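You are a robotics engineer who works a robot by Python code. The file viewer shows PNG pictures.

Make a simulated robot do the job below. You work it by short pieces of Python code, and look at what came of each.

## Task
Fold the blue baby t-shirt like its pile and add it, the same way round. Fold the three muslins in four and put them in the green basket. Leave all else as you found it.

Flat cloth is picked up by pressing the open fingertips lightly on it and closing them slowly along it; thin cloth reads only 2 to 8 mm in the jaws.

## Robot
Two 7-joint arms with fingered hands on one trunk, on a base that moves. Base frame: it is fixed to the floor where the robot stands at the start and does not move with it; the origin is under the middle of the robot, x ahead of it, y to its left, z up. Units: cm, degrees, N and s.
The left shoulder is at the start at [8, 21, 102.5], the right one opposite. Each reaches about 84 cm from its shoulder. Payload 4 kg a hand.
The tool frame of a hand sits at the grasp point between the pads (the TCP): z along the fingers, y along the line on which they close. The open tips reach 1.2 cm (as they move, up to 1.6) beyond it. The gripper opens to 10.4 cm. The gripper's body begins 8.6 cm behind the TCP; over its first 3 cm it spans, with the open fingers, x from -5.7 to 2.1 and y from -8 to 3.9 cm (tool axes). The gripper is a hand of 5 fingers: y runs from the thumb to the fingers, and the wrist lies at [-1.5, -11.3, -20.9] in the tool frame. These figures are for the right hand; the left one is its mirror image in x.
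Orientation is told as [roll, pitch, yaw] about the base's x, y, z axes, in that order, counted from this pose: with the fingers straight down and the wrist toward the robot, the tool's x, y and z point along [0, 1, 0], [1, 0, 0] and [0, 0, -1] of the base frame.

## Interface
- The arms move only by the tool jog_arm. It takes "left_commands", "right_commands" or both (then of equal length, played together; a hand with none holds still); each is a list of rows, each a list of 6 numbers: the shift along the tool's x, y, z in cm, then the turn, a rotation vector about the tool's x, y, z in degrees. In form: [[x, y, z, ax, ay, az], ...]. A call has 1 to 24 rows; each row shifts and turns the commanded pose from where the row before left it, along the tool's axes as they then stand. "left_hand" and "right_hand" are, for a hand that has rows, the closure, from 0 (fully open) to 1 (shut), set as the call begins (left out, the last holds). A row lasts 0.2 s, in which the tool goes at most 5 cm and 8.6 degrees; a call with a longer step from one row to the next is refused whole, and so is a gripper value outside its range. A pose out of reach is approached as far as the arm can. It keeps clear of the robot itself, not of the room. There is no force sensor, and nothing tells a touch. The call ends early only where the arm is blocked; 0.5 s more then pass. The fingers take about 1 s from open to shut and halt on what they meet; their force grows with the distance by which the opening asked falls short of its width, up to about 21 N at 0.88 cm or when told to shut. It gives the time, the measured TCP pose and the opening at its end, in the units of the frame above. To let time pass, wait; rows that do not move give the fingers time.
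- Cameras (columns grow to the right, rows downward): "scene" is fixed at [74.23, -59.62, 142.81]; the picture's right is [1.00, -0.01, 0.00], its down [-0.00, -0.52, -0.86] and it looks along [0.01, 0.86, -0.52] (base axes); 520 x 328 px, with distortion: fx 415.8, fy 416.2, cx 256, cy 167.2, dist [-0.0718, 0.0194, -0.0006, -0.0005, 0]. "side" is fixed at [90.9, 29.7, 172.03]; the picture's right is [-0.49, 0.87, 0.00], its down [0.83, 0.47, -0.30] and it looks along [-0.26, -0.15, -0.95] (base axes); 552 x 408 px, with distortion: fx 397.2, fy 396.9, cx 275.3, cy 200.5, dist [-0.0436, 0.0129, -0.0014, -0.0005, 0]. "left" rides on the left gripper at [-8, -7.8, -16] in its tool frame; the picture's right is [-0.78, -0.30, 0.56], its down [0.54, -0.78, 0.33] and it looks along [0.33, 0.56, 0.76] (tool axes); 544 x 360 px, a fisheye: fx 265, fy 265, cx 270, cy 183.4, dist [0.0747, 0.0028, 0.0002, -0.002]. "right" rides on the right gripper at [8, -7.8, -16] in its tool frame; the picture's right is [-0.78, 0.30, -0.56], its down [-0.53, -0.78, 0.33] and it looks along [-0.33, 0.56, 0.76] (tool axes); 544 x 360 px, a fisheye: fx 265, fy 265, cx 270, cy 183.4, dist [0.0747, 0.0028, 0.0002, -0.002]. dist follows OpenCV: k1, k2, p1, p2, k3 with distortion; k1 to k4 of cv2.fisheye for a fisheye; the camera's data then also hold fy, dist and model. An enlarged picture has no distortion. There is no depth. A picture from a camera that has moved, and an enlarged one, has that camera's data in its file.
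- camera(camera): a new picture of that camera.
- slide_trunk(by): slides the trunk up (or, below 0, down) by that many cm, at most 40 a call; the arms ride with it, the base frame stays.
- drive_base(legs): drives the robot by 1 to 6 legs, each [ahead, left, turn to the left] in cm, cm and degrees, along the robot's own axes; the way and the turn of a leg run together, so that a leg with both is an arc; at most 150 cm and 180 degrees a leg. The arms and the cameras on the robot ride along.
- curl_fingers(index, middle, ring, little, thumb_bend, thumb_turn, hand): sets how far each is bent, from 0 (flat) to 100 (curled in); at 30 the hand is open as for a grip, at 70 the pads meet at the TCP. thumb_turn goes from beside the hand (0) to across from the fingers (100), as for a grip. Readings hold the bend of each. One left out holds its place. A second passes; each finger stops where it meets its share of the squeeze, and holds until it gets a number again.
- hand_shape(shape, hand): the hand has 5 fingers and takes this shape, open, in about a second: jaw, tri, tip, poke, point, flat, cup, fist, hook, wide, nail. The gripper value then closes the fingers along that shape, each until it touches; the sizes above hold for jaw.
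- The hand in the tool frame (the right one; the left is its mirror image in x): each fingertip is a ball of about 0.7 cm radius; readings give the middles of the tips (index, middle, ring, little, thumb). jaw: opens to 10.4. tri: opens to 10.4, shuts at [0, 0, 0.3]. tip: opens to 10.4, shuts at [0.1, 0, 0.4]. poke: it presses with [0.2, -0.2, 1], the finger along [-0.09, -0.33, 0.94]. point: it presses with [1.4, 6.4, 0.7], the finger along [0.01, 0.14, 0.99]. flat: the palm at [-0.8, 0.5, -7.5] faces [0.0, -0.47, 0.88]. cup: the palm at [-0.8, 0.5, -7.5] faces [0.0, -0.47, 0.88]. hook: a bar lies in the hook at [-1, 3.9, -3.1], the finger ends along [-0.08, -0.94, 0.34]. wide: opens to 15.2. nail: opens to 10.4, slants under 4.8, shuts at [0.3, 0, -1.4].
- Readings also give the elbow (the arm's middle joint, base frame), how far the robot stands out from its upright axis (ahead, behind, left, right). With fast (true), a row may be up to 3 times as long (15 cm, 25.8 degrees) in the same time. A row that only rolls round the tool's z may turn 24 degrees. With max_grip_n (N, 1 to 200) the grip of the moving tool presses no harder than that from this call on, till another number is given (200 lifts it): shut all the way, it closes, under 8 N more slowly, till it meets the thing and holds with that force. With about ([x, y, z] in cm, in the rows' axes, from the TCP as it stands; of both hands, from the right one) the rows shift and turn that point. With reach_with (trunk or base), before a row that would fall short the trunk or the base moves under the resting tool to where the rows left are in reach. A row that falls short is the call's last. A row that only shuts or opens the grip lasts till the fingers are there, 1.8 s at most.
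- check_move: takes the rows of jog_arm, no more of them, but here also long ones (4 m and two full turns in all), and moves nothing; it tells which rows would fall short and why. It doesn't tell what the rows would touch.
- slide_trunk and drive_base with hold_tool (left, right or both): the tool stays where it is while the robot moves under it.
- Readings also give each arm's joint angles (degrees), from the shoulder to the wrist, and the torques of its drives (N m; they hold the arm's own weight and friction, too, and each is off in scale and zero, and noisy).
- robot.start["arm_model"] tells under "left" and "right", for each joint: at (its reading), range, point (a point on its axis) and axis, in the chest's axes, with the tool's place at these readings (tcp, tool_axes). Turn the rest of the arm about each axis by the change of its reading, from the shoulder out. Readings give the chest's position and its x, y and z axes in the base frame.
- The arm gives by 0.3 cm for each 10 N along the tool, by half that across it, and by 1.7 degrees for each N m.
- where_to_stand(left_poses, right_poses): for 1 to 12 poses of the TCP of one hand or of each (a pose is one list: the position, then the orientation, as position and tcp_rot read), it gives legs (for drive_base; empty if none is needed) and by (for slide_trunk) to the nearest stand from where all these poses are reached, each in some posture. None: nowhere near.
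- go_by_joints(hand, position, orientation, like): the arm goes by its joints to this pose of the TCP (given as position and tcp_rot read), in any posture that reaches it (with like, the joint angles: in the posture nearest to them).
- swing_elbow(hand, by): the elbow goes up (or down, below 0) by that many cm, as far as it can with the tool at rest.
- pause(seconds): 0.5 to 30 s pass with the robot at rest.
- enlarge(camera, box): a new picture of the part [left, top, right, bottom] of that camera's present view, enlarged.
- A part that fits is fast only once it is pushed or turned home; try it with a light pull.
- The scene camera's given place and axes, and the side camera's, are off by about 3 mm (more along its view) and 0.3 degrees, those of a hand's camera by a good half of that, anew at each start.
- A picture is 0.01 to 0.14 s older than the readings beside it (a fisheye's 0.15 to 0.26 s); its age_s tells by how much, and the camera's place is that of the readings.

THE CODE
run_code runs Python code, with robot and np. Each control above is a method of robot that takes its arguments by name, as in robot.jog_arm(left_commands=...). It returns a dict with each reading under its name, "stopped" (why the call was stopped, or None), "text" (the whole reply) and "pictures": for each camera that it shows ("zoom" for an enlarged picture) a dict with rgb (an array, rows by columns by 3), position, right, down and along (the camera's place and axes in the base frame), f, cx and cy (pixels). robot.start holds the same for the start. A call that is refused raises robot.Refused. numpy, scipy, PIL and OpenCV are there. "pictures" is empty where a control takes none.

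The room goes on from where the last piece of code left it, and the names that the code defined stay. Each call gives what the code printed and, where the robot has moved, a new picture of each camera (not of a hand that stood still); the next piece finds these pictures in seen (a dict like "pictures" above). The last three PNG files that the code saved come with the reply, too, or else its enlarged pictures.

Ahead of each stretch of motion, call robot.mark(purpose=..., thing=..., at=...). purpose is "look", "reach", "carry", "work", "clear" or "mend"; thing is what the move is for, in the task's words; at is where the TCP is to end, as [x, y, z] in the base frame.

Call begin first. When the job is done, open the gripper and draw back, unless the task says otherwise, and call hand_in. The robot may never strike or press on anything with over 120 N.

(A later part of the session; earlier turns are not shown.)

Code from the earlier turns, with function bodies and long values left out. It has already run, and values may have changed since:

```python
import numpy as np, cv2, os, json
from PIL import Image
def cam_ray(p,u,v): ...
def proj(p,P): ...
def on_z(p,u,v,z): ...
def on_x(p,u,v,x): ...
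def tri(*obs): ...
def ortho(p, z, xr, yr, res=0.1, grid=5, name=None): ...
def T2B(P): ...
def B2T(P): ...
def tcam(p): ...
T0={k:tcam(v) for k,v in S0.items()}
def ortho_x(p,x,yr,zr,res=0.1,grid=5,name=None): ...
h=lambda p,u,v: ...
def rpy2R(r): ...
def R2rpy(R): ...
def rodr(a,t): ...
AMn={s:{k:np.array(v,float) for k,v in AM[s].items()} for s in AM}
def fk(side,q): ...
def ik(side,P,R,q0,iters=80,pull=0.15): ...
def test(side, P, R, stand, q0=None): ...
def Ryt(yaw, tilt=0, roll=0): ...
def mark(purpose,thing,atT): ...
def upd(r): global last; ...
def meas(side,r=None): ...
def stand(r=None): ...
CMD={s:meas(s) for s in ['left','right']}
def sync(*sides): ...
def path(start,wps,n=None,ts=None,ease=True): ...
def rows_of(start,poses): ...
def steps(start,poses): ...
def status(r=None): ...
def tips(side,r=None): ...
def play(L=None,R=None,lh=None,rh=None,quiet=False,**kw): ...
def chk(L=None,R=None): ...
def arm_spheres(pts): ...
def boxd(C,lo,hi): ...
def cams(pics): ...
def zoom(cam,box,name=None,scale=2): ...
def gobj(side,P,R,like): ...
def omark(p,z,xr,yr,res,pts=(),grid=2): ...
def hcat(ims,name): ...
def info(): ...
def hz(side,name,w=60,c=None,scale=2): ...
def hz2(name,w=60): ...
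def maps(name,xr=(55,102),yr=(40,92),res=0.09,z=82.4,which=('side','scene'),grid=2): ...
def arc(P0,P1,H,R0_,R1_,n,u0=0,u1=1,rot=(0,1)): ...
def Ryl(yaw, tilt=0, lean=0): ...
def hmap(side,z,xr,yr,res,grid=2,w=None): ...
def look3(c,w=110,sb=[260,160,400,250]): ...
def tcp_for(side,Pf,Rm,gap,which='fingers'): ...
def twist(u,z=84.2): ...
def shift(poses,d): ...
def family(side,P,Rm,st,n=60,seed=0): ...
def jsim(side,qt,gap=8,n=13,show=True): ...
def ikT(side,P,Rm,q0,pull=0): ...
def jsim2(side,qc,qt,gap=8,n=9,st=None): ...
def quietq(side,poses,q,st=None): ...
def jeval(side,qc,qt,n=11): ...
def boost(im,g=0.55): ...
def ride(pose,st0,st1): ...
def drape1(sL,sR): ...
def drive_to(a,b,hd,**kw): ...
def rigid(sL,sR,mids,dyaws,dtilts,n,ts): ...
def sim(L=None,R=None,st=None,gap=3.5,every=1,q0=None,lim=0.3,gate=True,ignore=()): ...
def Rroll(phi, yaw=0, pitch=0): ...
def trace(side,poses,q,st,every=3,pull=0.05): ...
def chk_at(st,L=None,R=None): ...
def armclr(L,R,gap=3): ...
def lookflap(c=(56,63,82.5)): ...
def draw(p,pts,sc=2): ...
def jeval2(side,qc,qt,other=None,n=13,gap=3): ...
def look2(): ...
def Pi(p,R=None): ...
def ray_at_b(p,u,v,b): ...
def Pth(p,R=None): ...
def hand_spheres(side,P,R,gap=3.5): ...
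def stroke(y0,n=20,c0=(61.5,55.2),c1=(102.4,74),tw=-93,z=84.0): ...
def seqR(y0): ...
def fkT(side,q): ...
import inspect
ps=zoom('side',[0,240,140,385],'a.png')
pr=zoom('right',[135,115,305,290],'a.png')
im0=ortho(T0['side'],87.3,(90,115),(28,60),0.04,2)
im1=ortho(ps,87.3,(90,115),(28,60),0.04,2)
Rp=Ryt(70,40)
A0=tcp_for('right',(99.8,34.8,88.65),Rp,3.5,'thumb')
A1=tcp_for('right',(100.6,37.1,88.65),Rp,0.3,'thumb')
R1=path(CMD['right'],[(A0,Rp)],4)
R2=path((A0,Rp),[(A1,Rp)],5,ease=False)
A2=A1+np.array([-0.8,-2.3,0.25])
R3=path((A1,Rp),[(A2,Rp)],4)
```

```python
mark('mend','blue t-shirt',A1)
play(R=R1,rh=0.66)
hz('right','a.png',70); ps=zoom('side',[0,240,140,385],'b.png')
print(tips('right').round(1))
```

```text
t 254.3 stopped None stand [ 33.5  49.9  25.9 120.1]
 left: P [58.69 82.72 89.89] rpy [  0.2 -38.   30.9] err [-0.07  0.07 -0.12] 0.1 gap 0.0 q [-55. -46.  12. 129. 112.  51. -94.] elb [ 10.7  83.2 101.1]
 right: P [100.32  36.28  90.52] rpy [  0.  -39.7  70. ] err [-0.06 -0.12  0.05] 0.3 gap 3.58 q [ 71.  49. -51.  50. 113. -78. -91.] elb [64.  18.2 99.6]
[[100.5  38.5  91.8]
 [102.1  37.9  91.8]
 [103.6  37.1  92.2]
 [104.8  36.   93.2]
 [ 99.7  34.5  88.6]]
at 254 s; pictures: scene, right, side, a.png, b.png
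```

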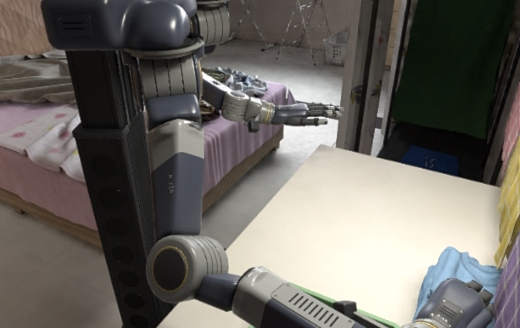

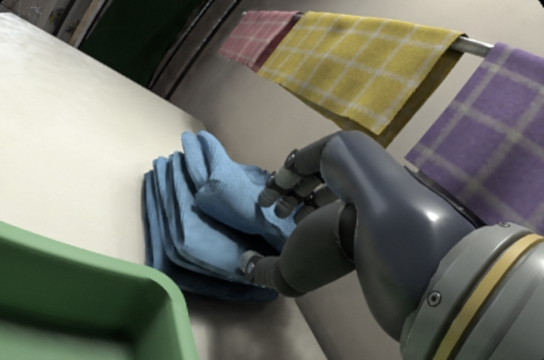

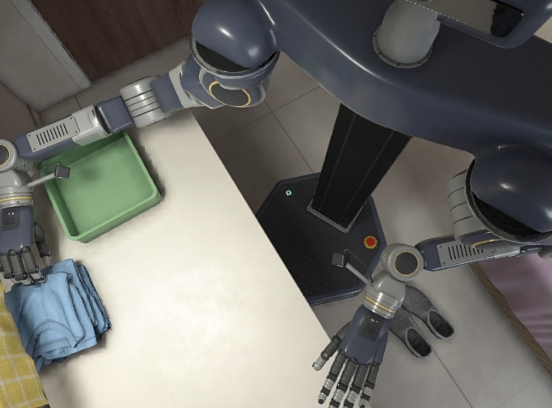

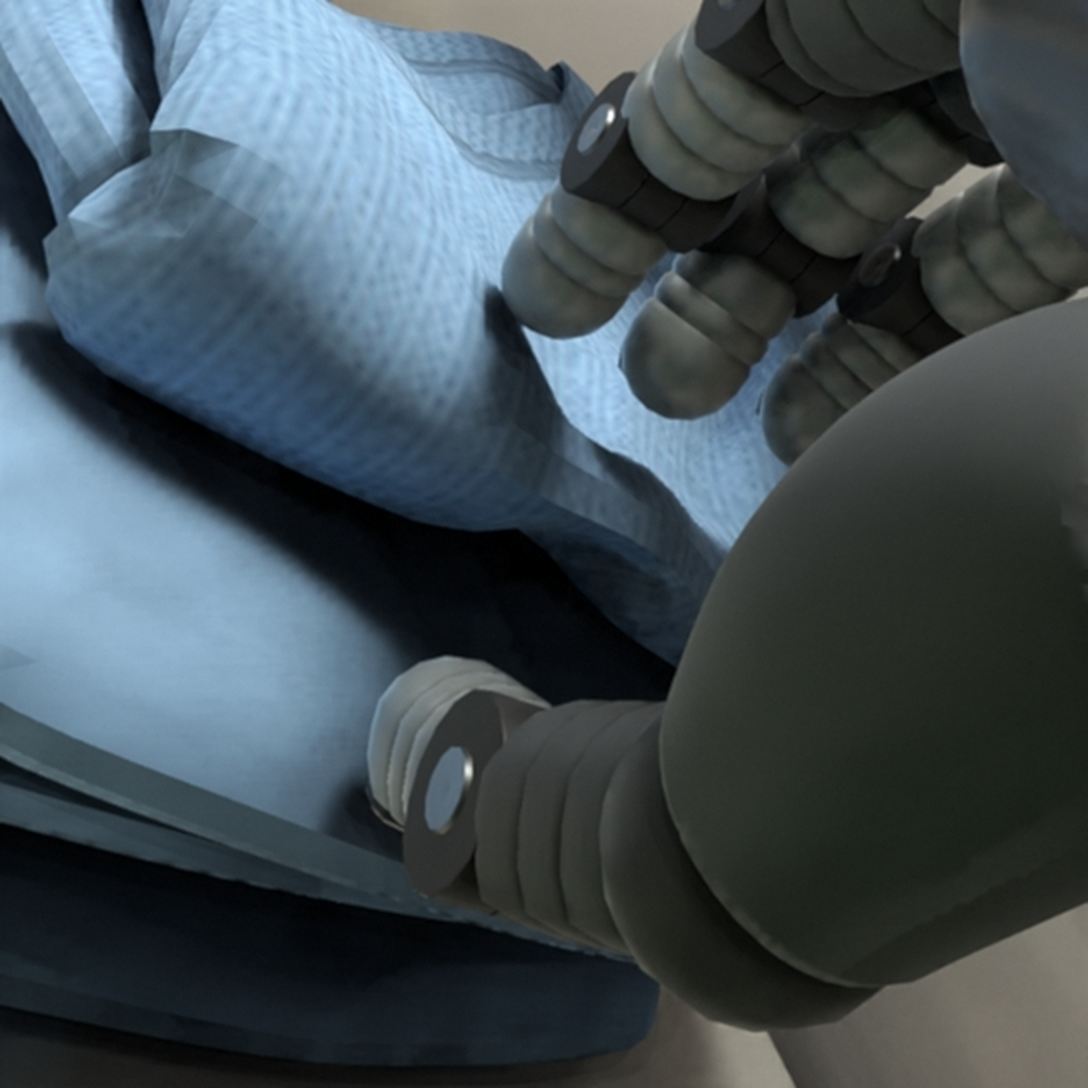

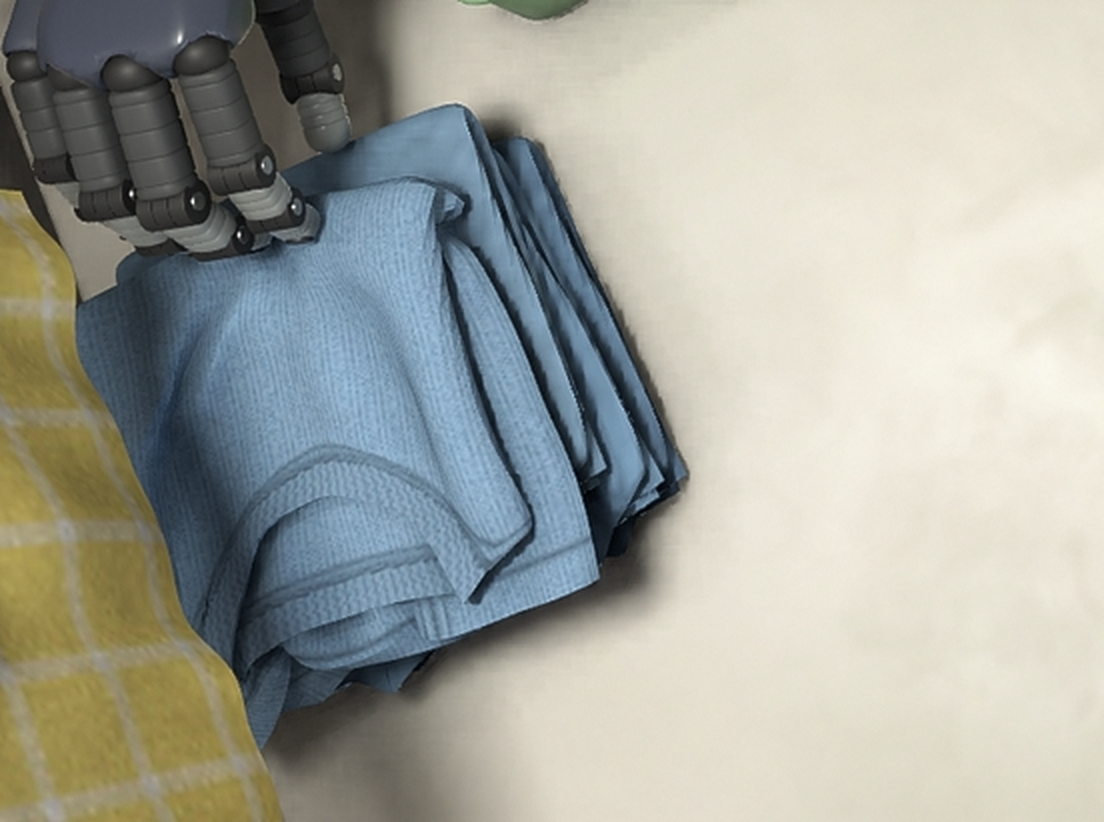

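```python
pr=zoom('right',[135,115,305,290],'a.png')
for nm,(u,v),z in [('top near fold',(462,107),87.9),('top far fold',(120,262),87.9),('top fold at thumb',(335,150),87.9),('top near collar',(594,455),87.7),('2nd near collar',(642,488),85.7),('mine near fold',(466,202),89.5),('mine mid fold',(325,192),90.6),('mine far',(80,301),89.5),('mine hem near',(597,576),88.7),('mine shoulder near',(530,528),90.5),('collar inner',(322,497),89.6)]:
    print(nm,np.round(on_z(*h(ps,u,v),z),1))
im0=ortho(T0['side'],87.8,(90,115),(28,60),0.04,2); im1=ortho(ps,87.8,(90,115),(28,60),0.04,2)
Image.fromarray(np.vstack([im0,im1])).save('b.png')
```

```text
top near fold [95.2 36.1 87.9]
top far fold [108.6  34.9  87.9]
top fold at thumb [100.   35.1  87.9]
top near collar [96.1 50.6 87.7]
2nd near collar [95.8 52.2 85.7]
mine near fold [95.9 40.2 89.5]
mine mid fold [99.8 37.5 90.6]
mine far [109.5  36.1  89.5]
mine hem near [97.3 54.8 88.7]
mine shoulder near [98.  52.4 90.5]
collar inner [104.4  47.3  89.6]
at 254 s; pictures: a.png, b.png
```

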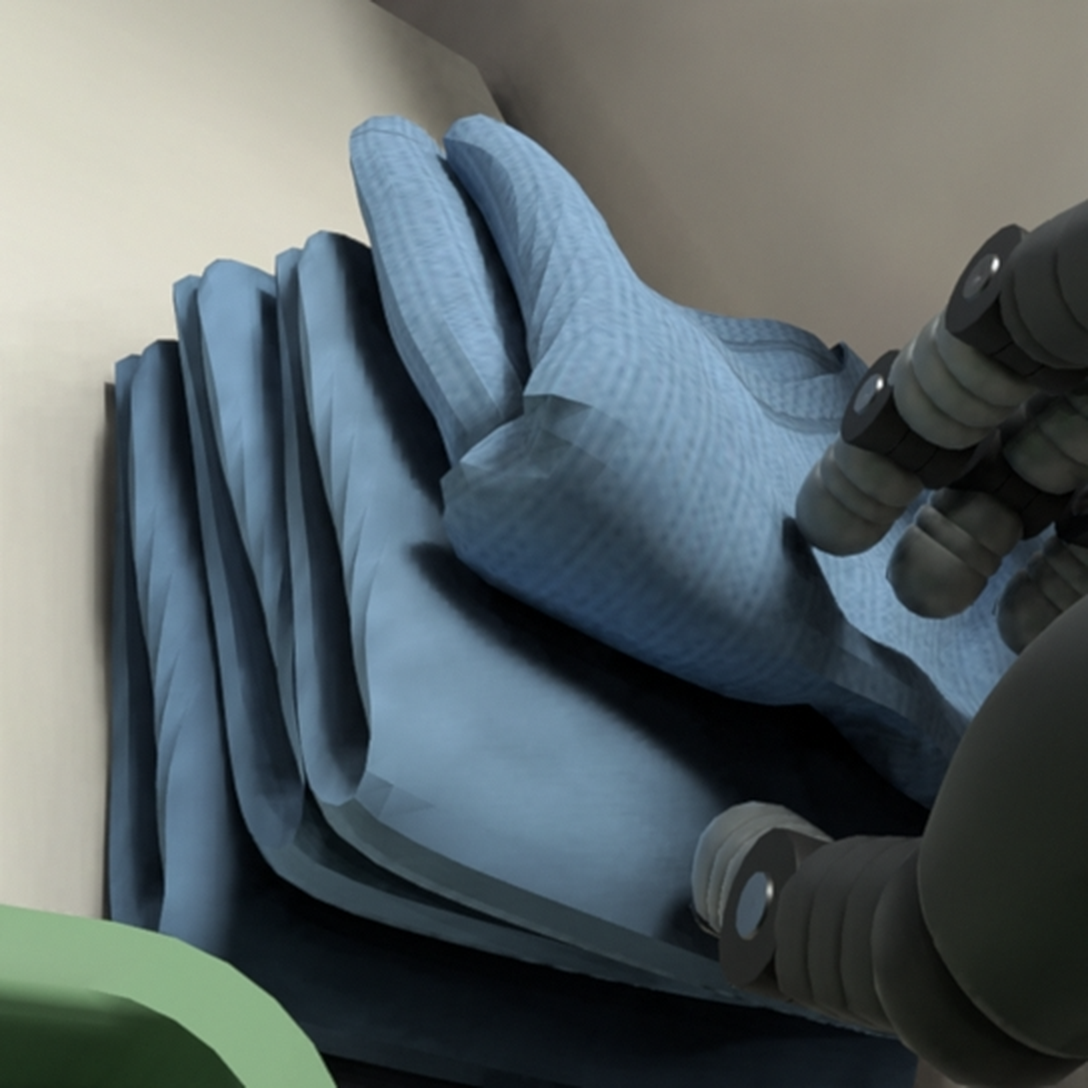

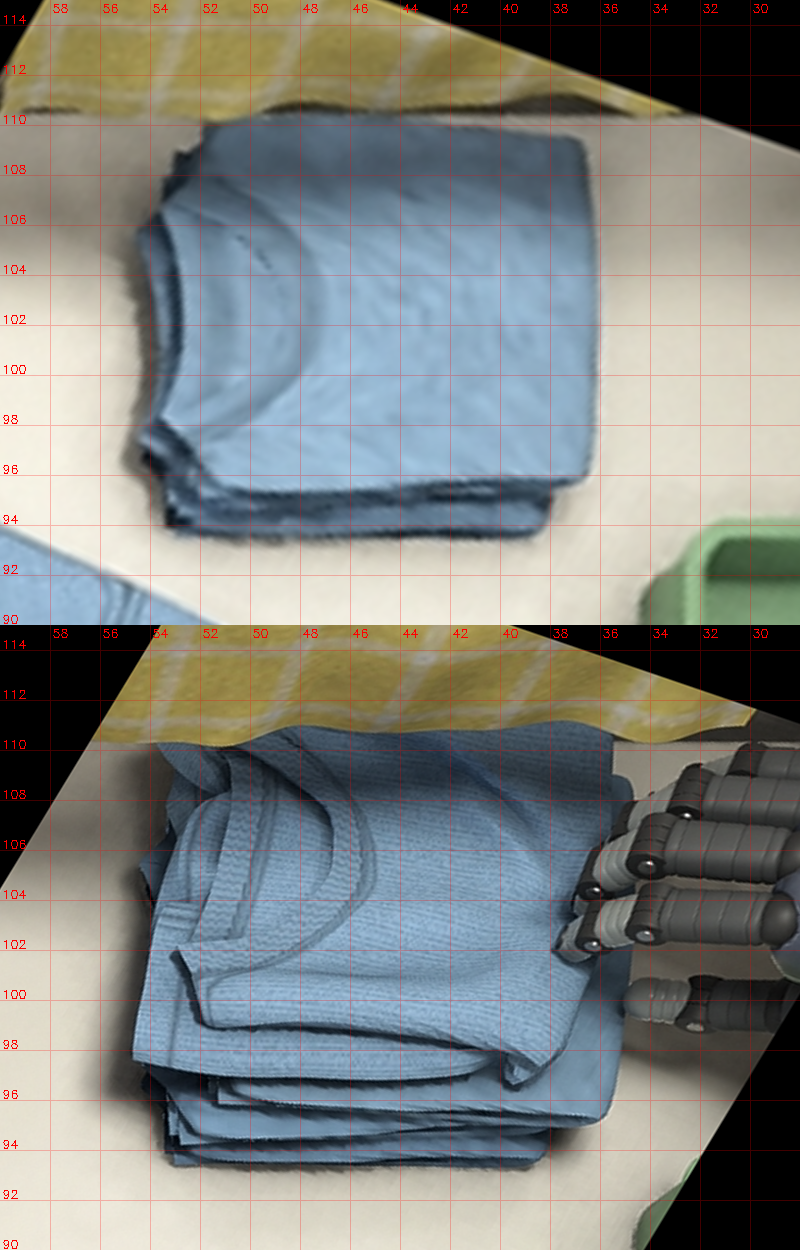

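```python
A1=tcp_for('right',(100.2,38.3,89.4),Rp,0.3,'thumb')
Am=tcp_for('right',(99.8,35.2,89.4),Rp,3.3,'thumb')
print(Am,A1,'fingers',A1+Rp@np.array([-.3,.87,.35]))
R2=[(Am,Rp),(Am+[0.15,0.8,0],Rp)]
R3=path(R2[-1],[(A1,Rp)],4,ease=False)
mark('mend','blue t-shirt',A1)
play(R=R2,quiet=True)
play(R=R3+[R3[-1]],rh=1.0,max_grip_n=7)
hz('right','a.png',70); ps=zoom('side',[0,240,140,385],'b.png')
print(tips('right').round(1))
```

```text
[100.4  36.7  91.2] [100.4  38.7  90.2] fingers [100.9  39.5  90.5]
t 256.6 stopped None stand [ 33.4  49.9  25.9 120.1]
 left: P [58.69 82.71 89.89] rpy [  0.2 -38.   30.9] err [-0.08  0.07 -0.12] 0.1 gap 0.0 q [-55. -46.  12. 129. 112.  51. -94.] elb [ 10.7  83.2 101.1]
 right: P [100.38  38.62  90.18] rpy [  0.  -39.8  70. ] err [ 0.01 -0.13 -0.01] 0.2 gap 0.19 q [ 70.  48. -53.  53. 113. -74. -90.] elb [64.  18.6 99. ]
[[100.2  39.7  90.5]
 [101.7  38.9  90.2]
 [103.2  38.1  90.6]
 [104.4  36.9  91.6]
 [100.2  38.   89.2]]
at 257 s; pictures: scene, right, side, a.png, b.png
```

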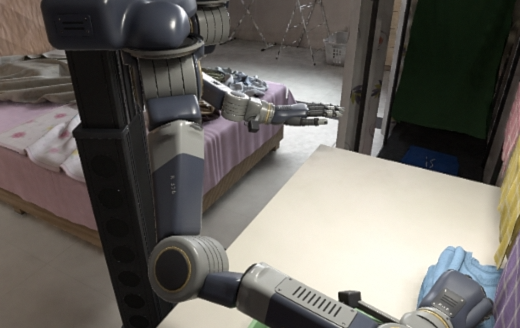

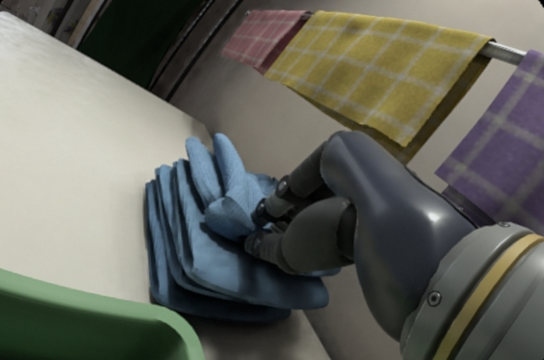

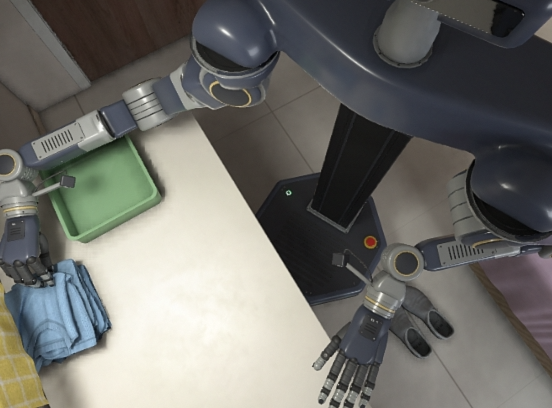

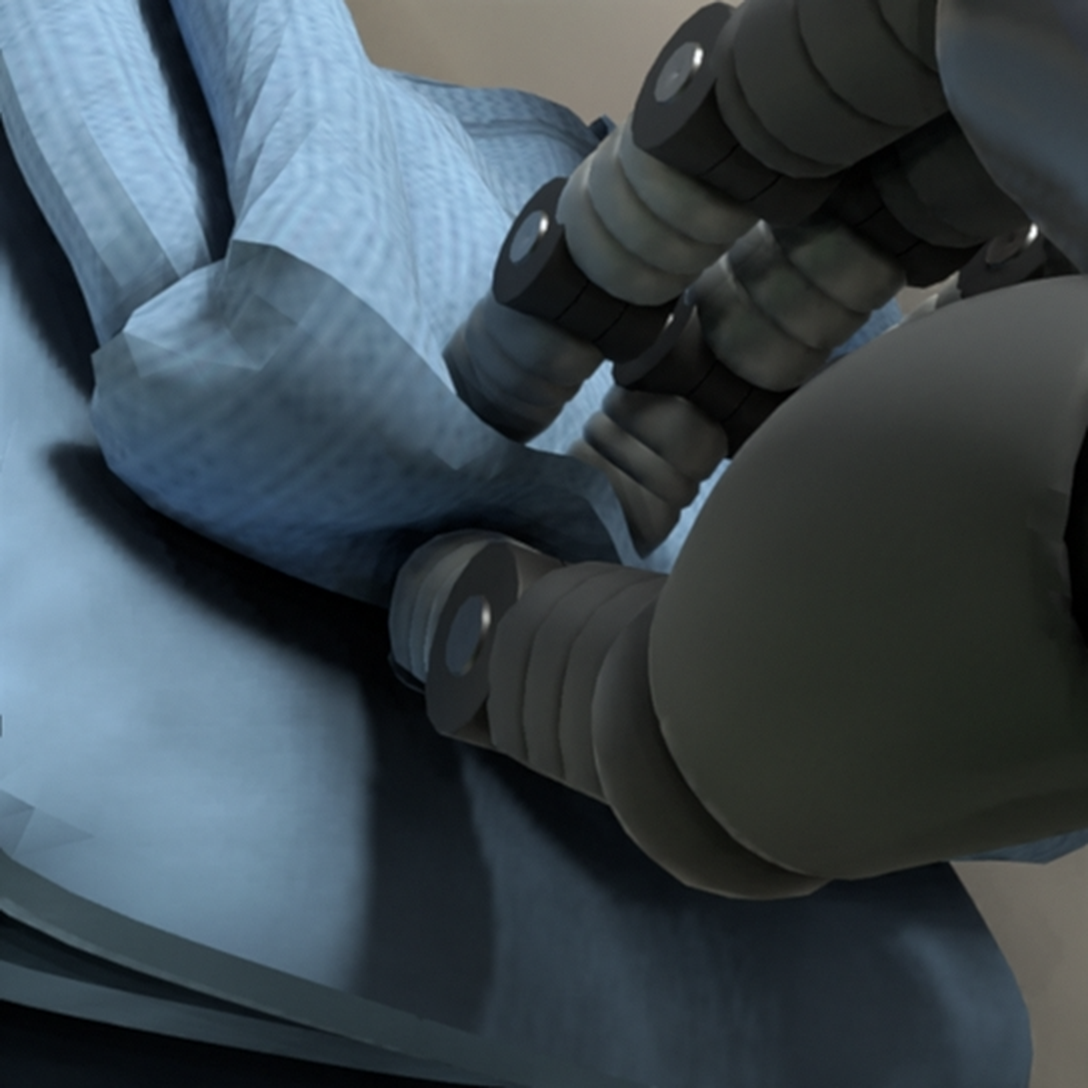

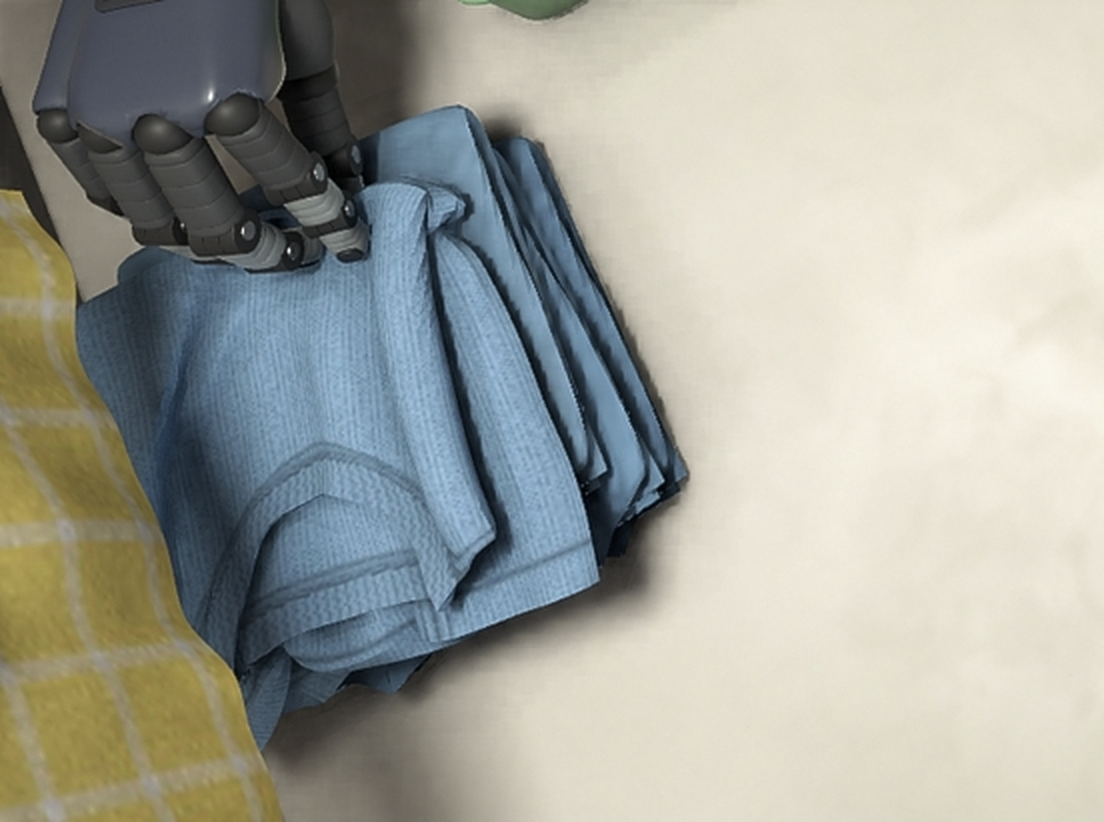

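```python
A2=A1+np.array([-1.6,-1.9,0.1])
mark('mend','blue t-shirt',A2)
play(R=path(CMD['right'],[(A2,Rp)],5),rh=1.0,max_grip_n=12)
pr=zoom('right',[135,115,305,290],'a.png'); ps=zoom('side',[0,240,140,385],'b.png')
im1=ortho(ps,88.5,(90,115),(28,60),0.04,2); Image.fromarray(im1).save('c.png')
```

```text
t 258.7 stopped None stand [ 33.4  49.9  25.9 120.1]
 left: P [58.68 82.72 89.89] rpy [  0.2 -38.   31. ] err [-0.09  0.08 -0.12] 0.1 gap 0.0 q [-55. -46.  12. 129. 112.  51. -94.] elb [ 10.7  83.2 101.1]
 right: P [98.65 36.66 90.27] rpy [ -0.1 -39.8  70. ] err [-0.11 -0.19 -0.02] 0.2 gap 0.0 q [ 74.  46. -53.  55. 112. -77. -89.] elb [62.5 17.8 98.6]
at 259 s; pictures: scene, right, side, a.png, b.png, c.png
```

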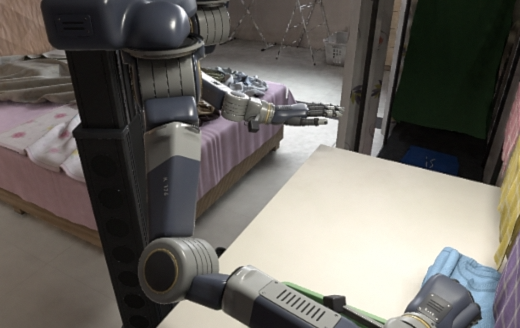

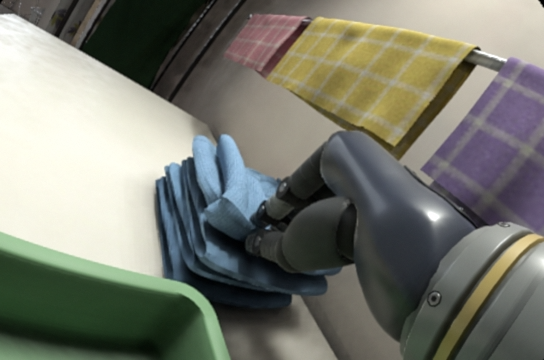

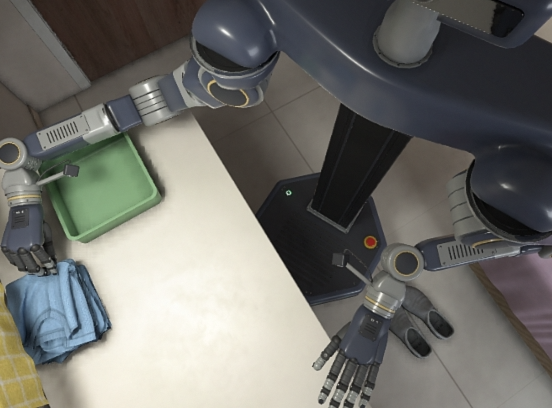

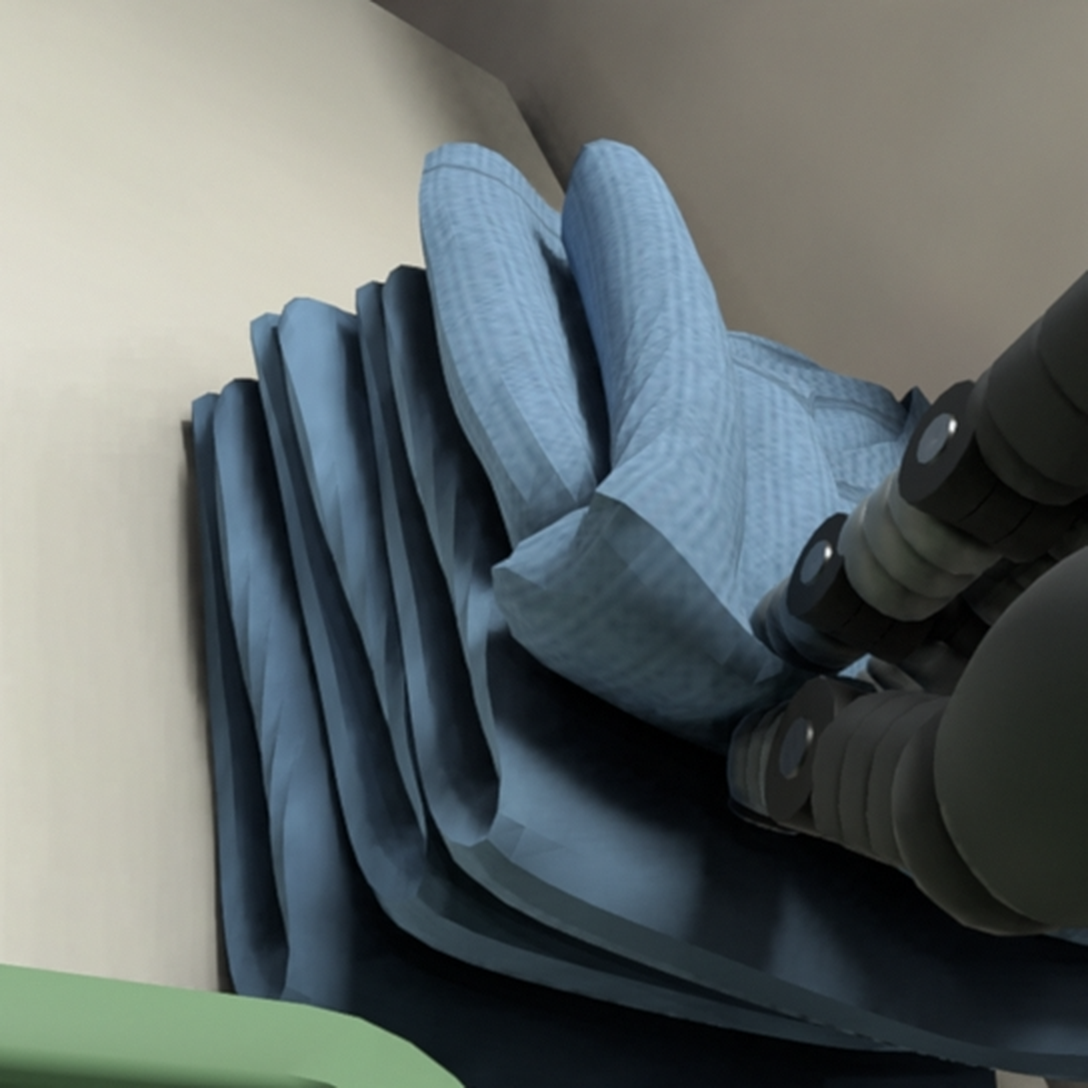

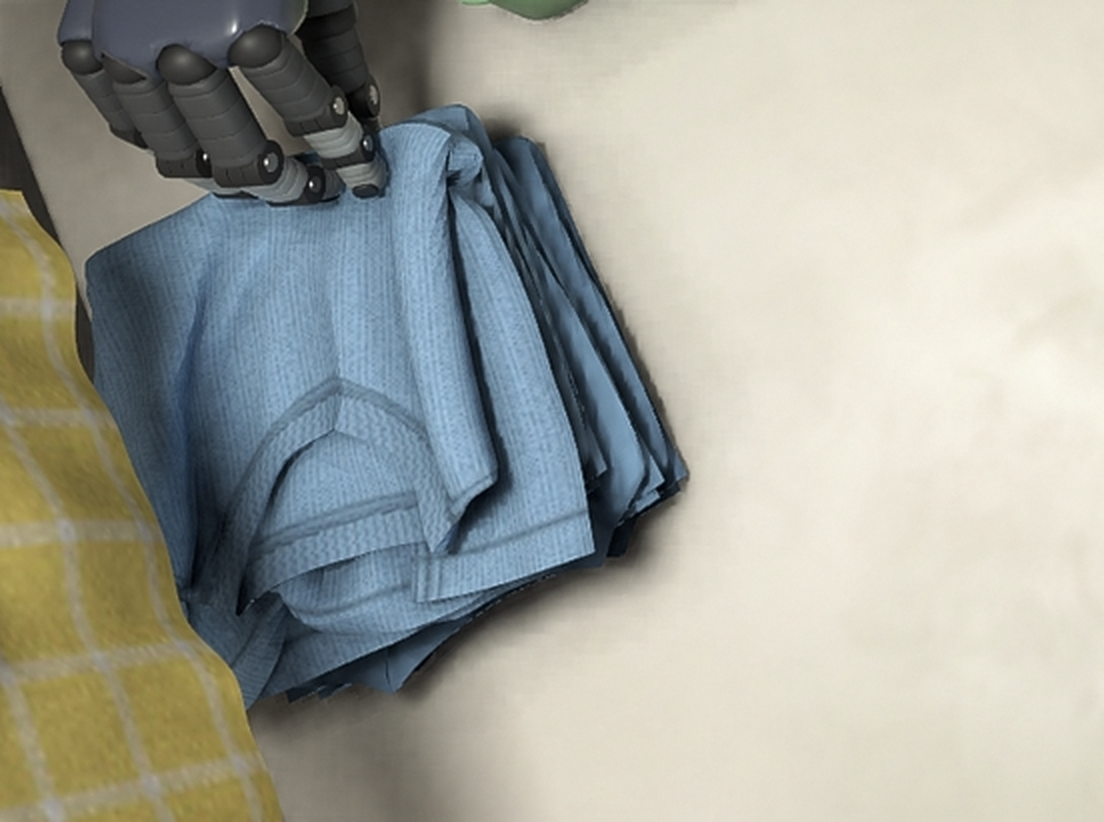

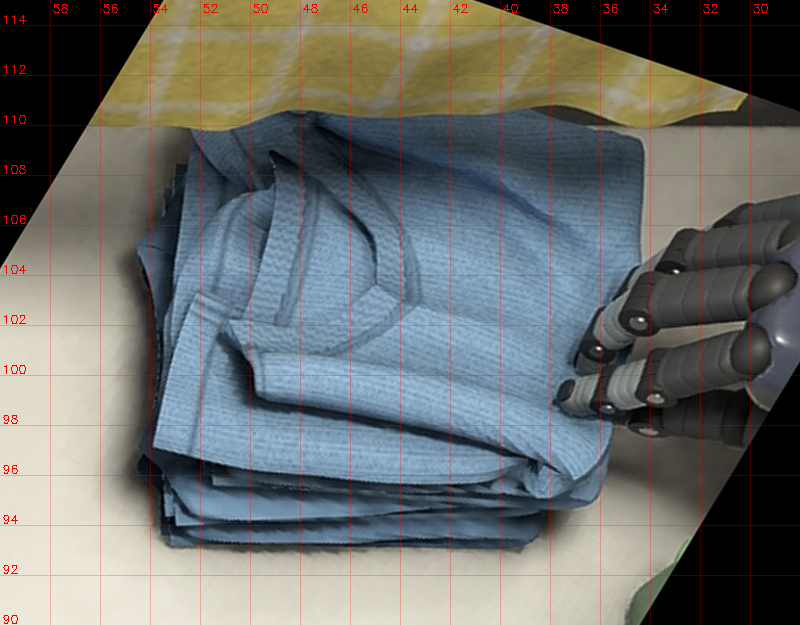

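```python
B1=A2+np.array([-0.1,-0.3,0.9]); B2=A2+np.array([-0.9,-2.6,1.2])
mark('clear','blue t-shirt',B2)
play(R=[(A2+[0,0,0.4],Rp),(A2+[0,-0.1,0.8],Rp)]+path((B1,Rp),[(B2,Rp)],4),rh=0.76)
pr=zoom('right',[135,115,305,290],'a.png'); ps=zoom('side',[0,240,140,385],'b.png'); pc=zoom('scene',[400,240,520,328],'c.png')
```

```text
t 260.4 stopped None stand [ 33.4  49.9  25.9 120.1]
 left: P [58.69 82.72 89.9 ] rpy [  0.2 -38.   30.9] err [-0.07  0.07 -0.11] 0.1 gap 0.0 q [-55. -46.  12. 129. 113.  51. -94.] elb [ 11.   83.3 100.7]
 right: P [97.83 34.11 91.45] rpy [  0.  -39.8  70. ] err [-0.03 -0.13 -0.04] 0.2 gap 2.52 q [ 78.  48. -53.  56. 113. -80. -88.] elb [61.6 16.8 99.2]
at 260 s; pictures: scene, right, side, a.png, b.png, c.png
```

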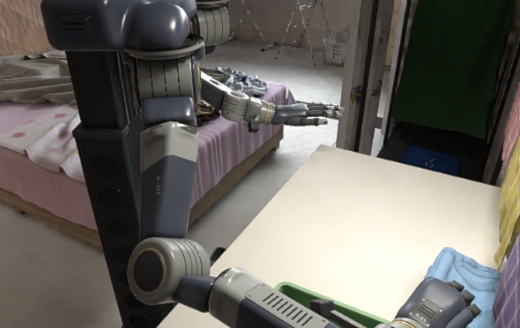

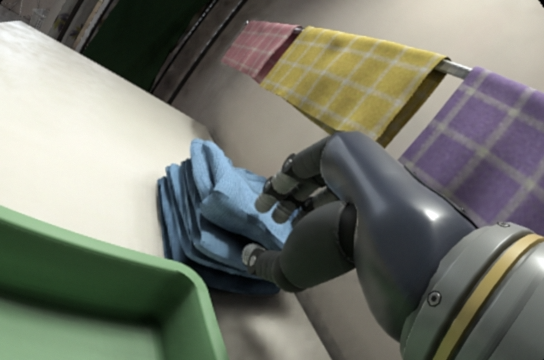

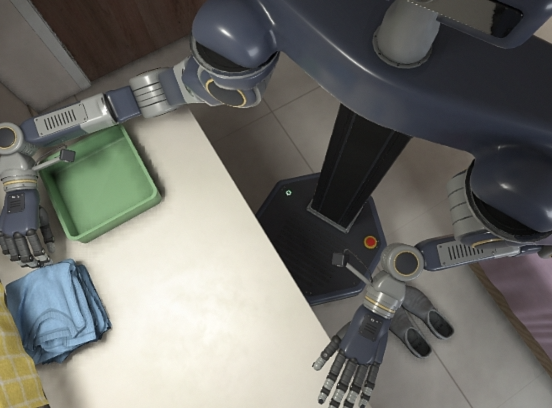

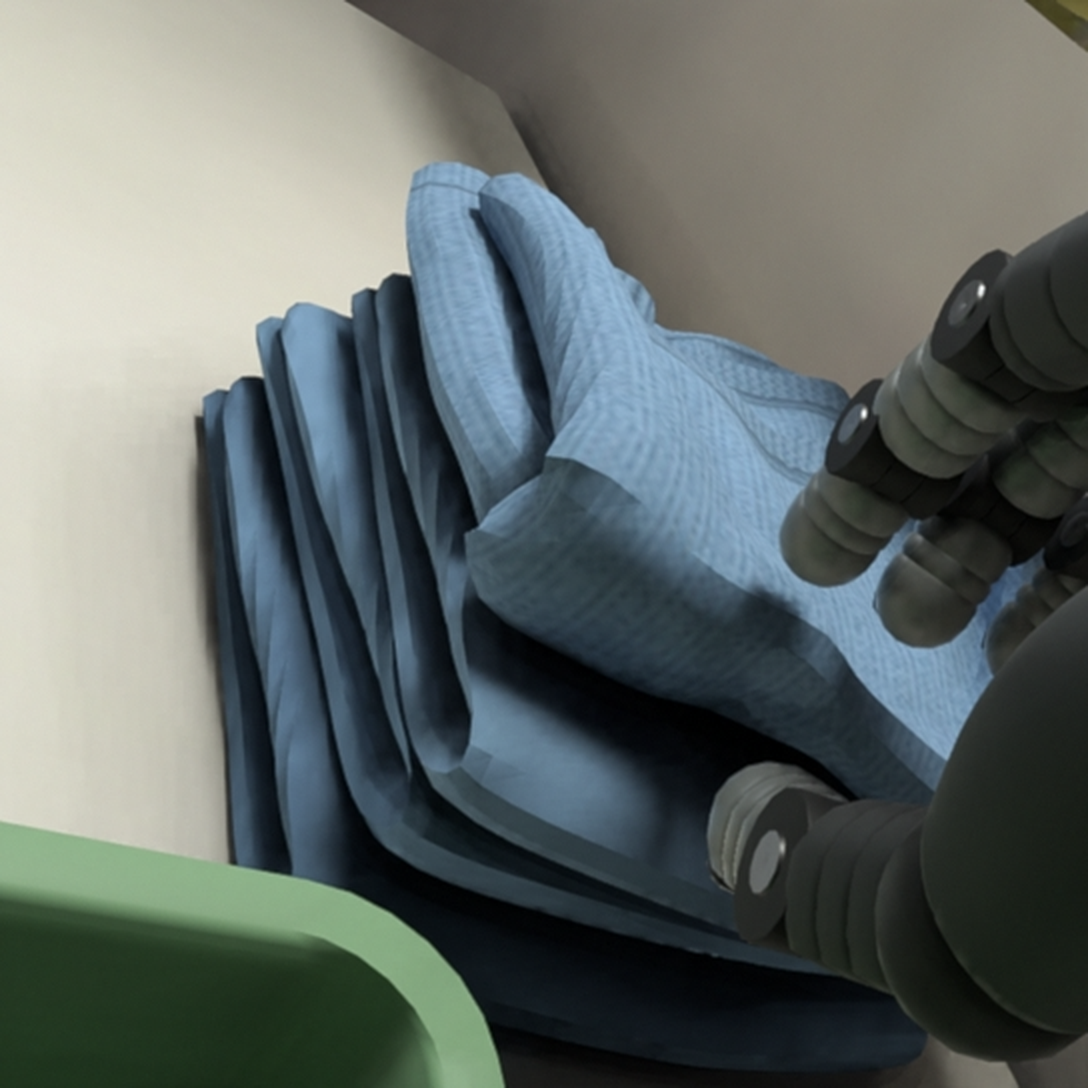

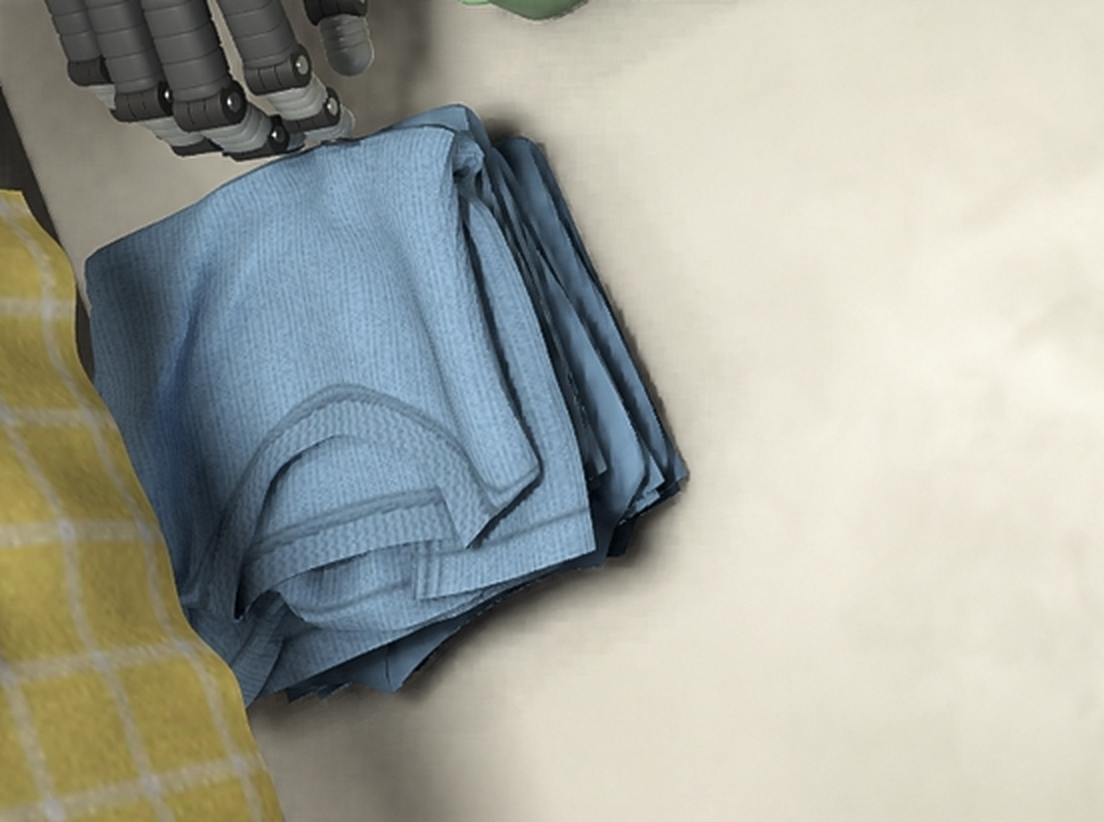

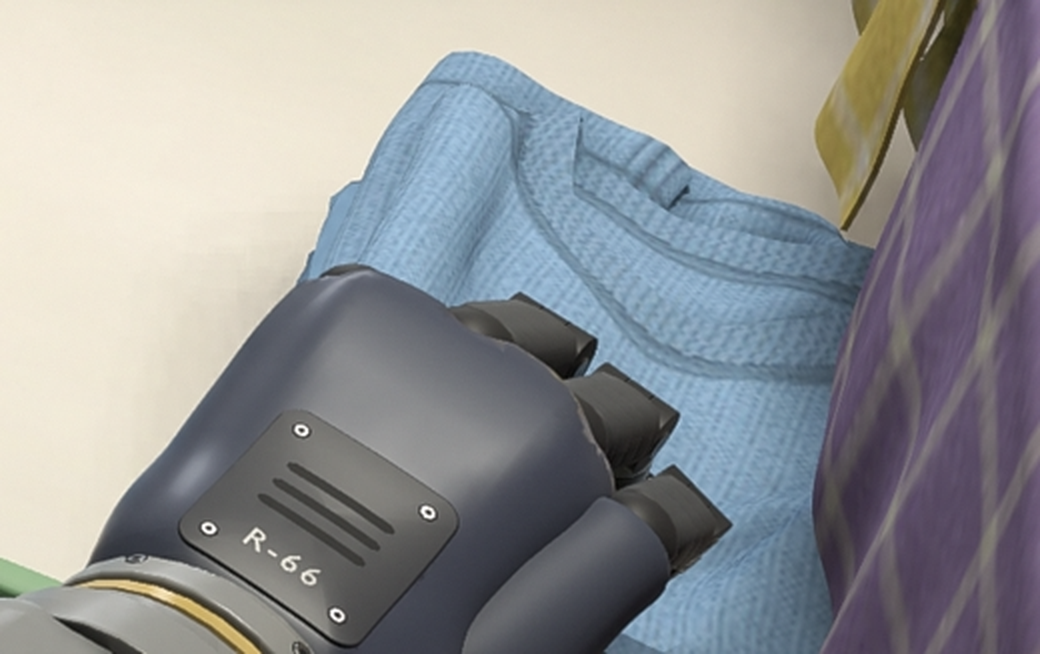

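```python
pm_r=zoom('right',[210,5,544,235],'a.png')
pm_s=zoom('side',[0,230,150,408],'b.png')
pm_c=zoom('scene',[440,80,520,328],'c.png')
```

```text
at 260 s; pictures: a.png, b.png, c.png
```

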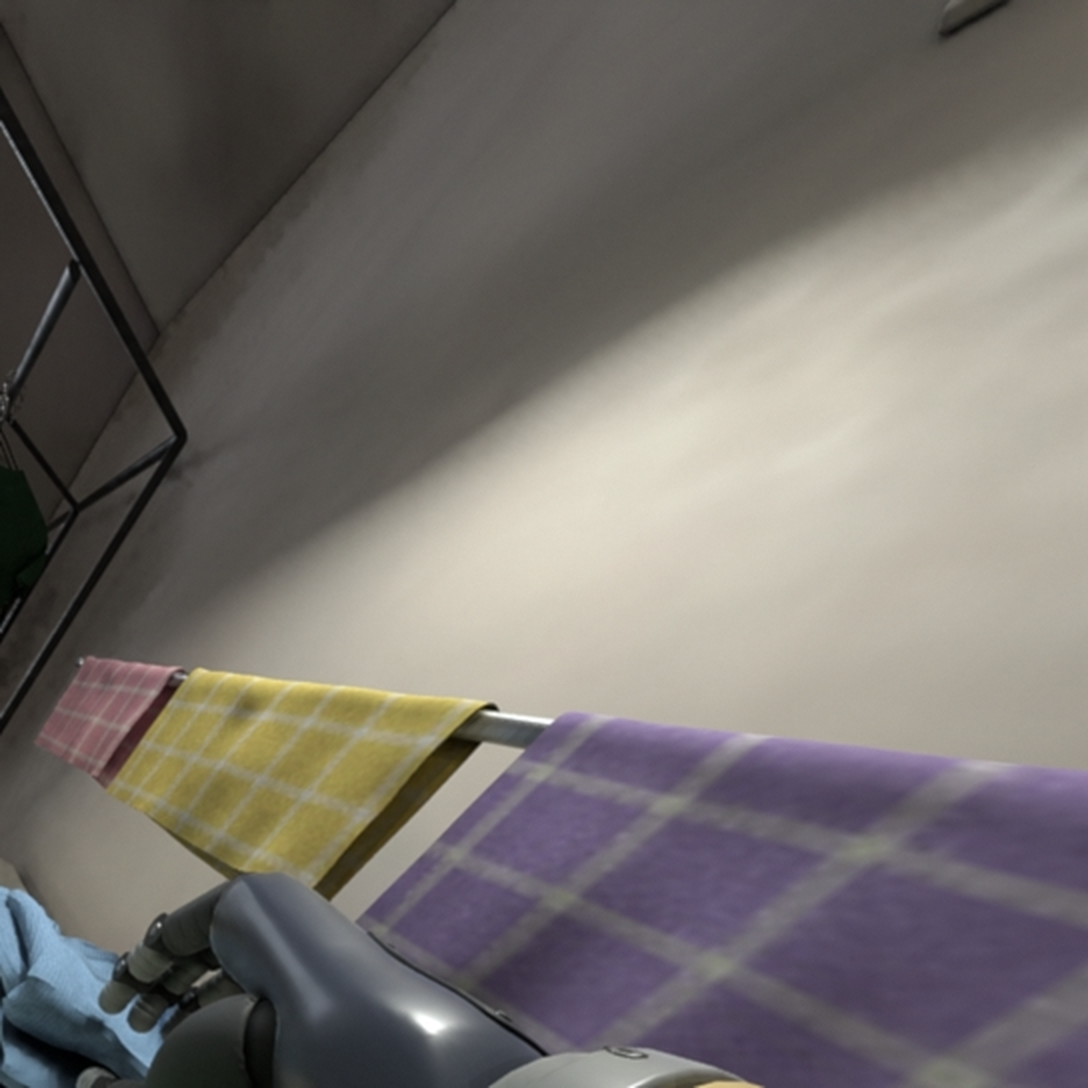

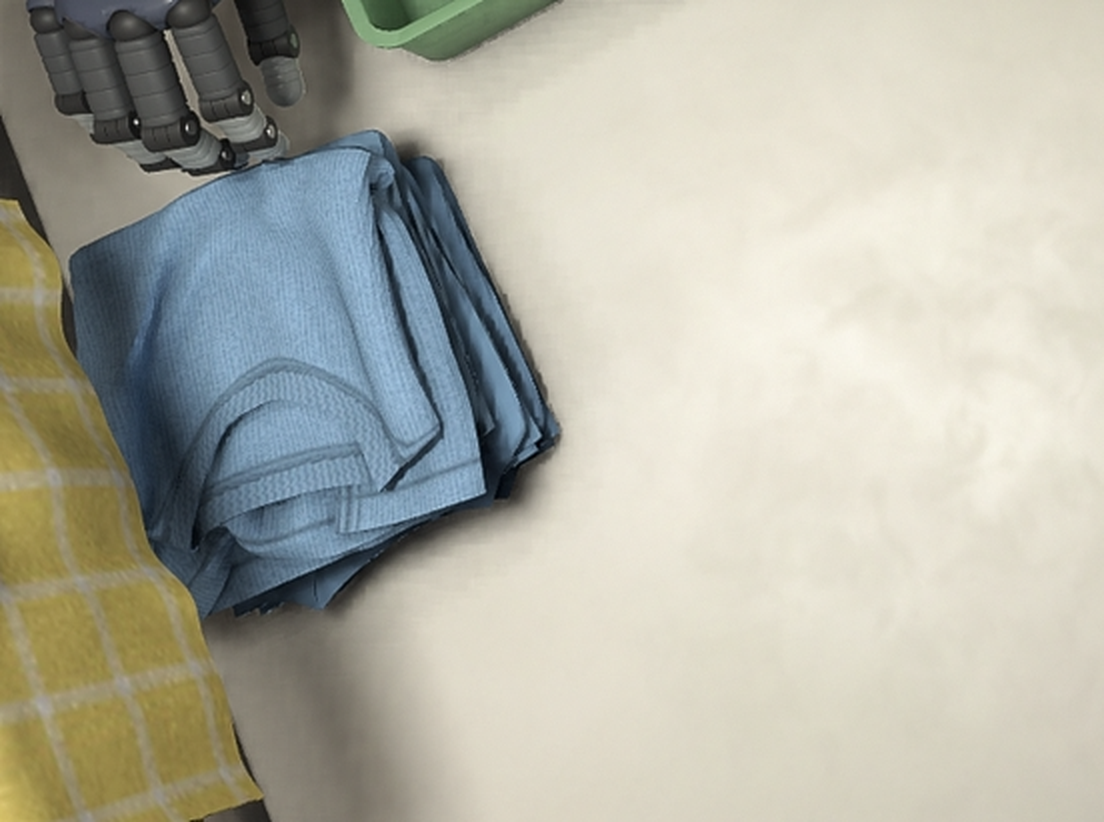

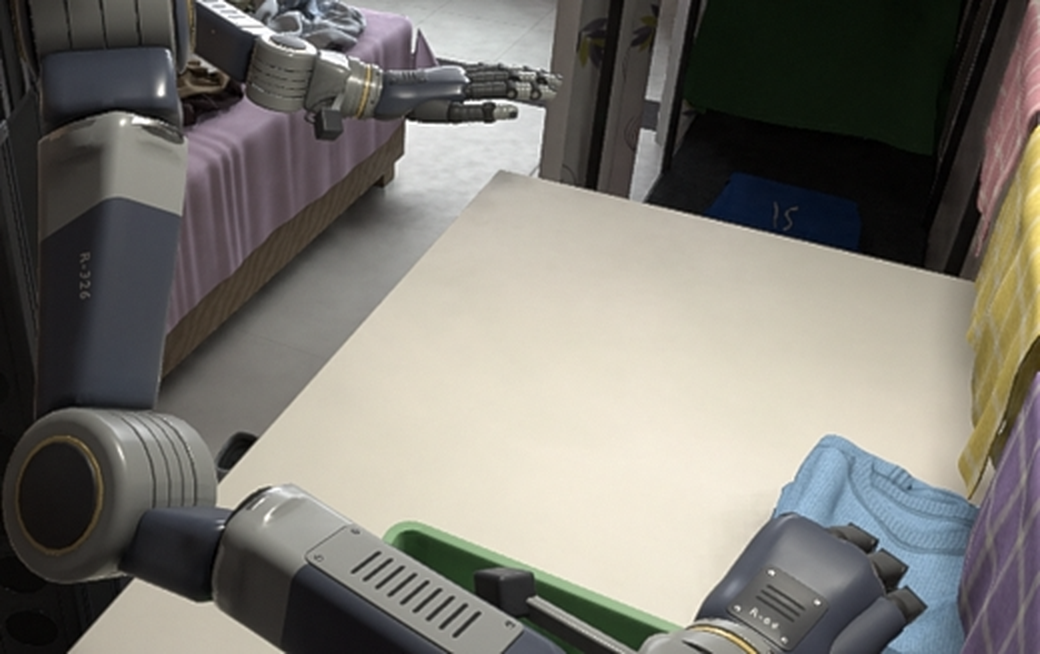

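```python
print(on_x(*h(pm_r,945,35),114.5).round(1),on_x(*h(pm_r,945,35),110).round(1),on_x(*h(pm_r,945,35),100).round(1))
Image.fromarray(np.vstack([T0['left']['rgb'],T0['right']['rgb']])).resize((1088,1440),Image.LANCZOS).save('a.png')
l=robot.camera(camera='left')['pictures']['left']
Image.fromarray(l['rgb']).resize((1088,720),Image.LANCZOS).save('b.png')
for s in AMn: print(s,AMn[s]['range'].round(0).tolist())
```

```text
[114.5  52.9 164.6] [110.   48.2 154.6] [100.   37.7 132.5]
left [[-107.0, 107.0], [-66.0, 124.0], [-147.0, 147.0], [2.0, 147.0], [-164.0, 164.0], [-115.0, 115.0], [-172.0, 172.0]]
right [[-107.0, 107.0], [-66.0, 124.0], [-147.0, 147.0], [2.0, 147.0], [-164.0, 164.0], [-115.0, 115.0], [-172.0, 172.0]]
at 260 s; pictures: a.png, b.png
```

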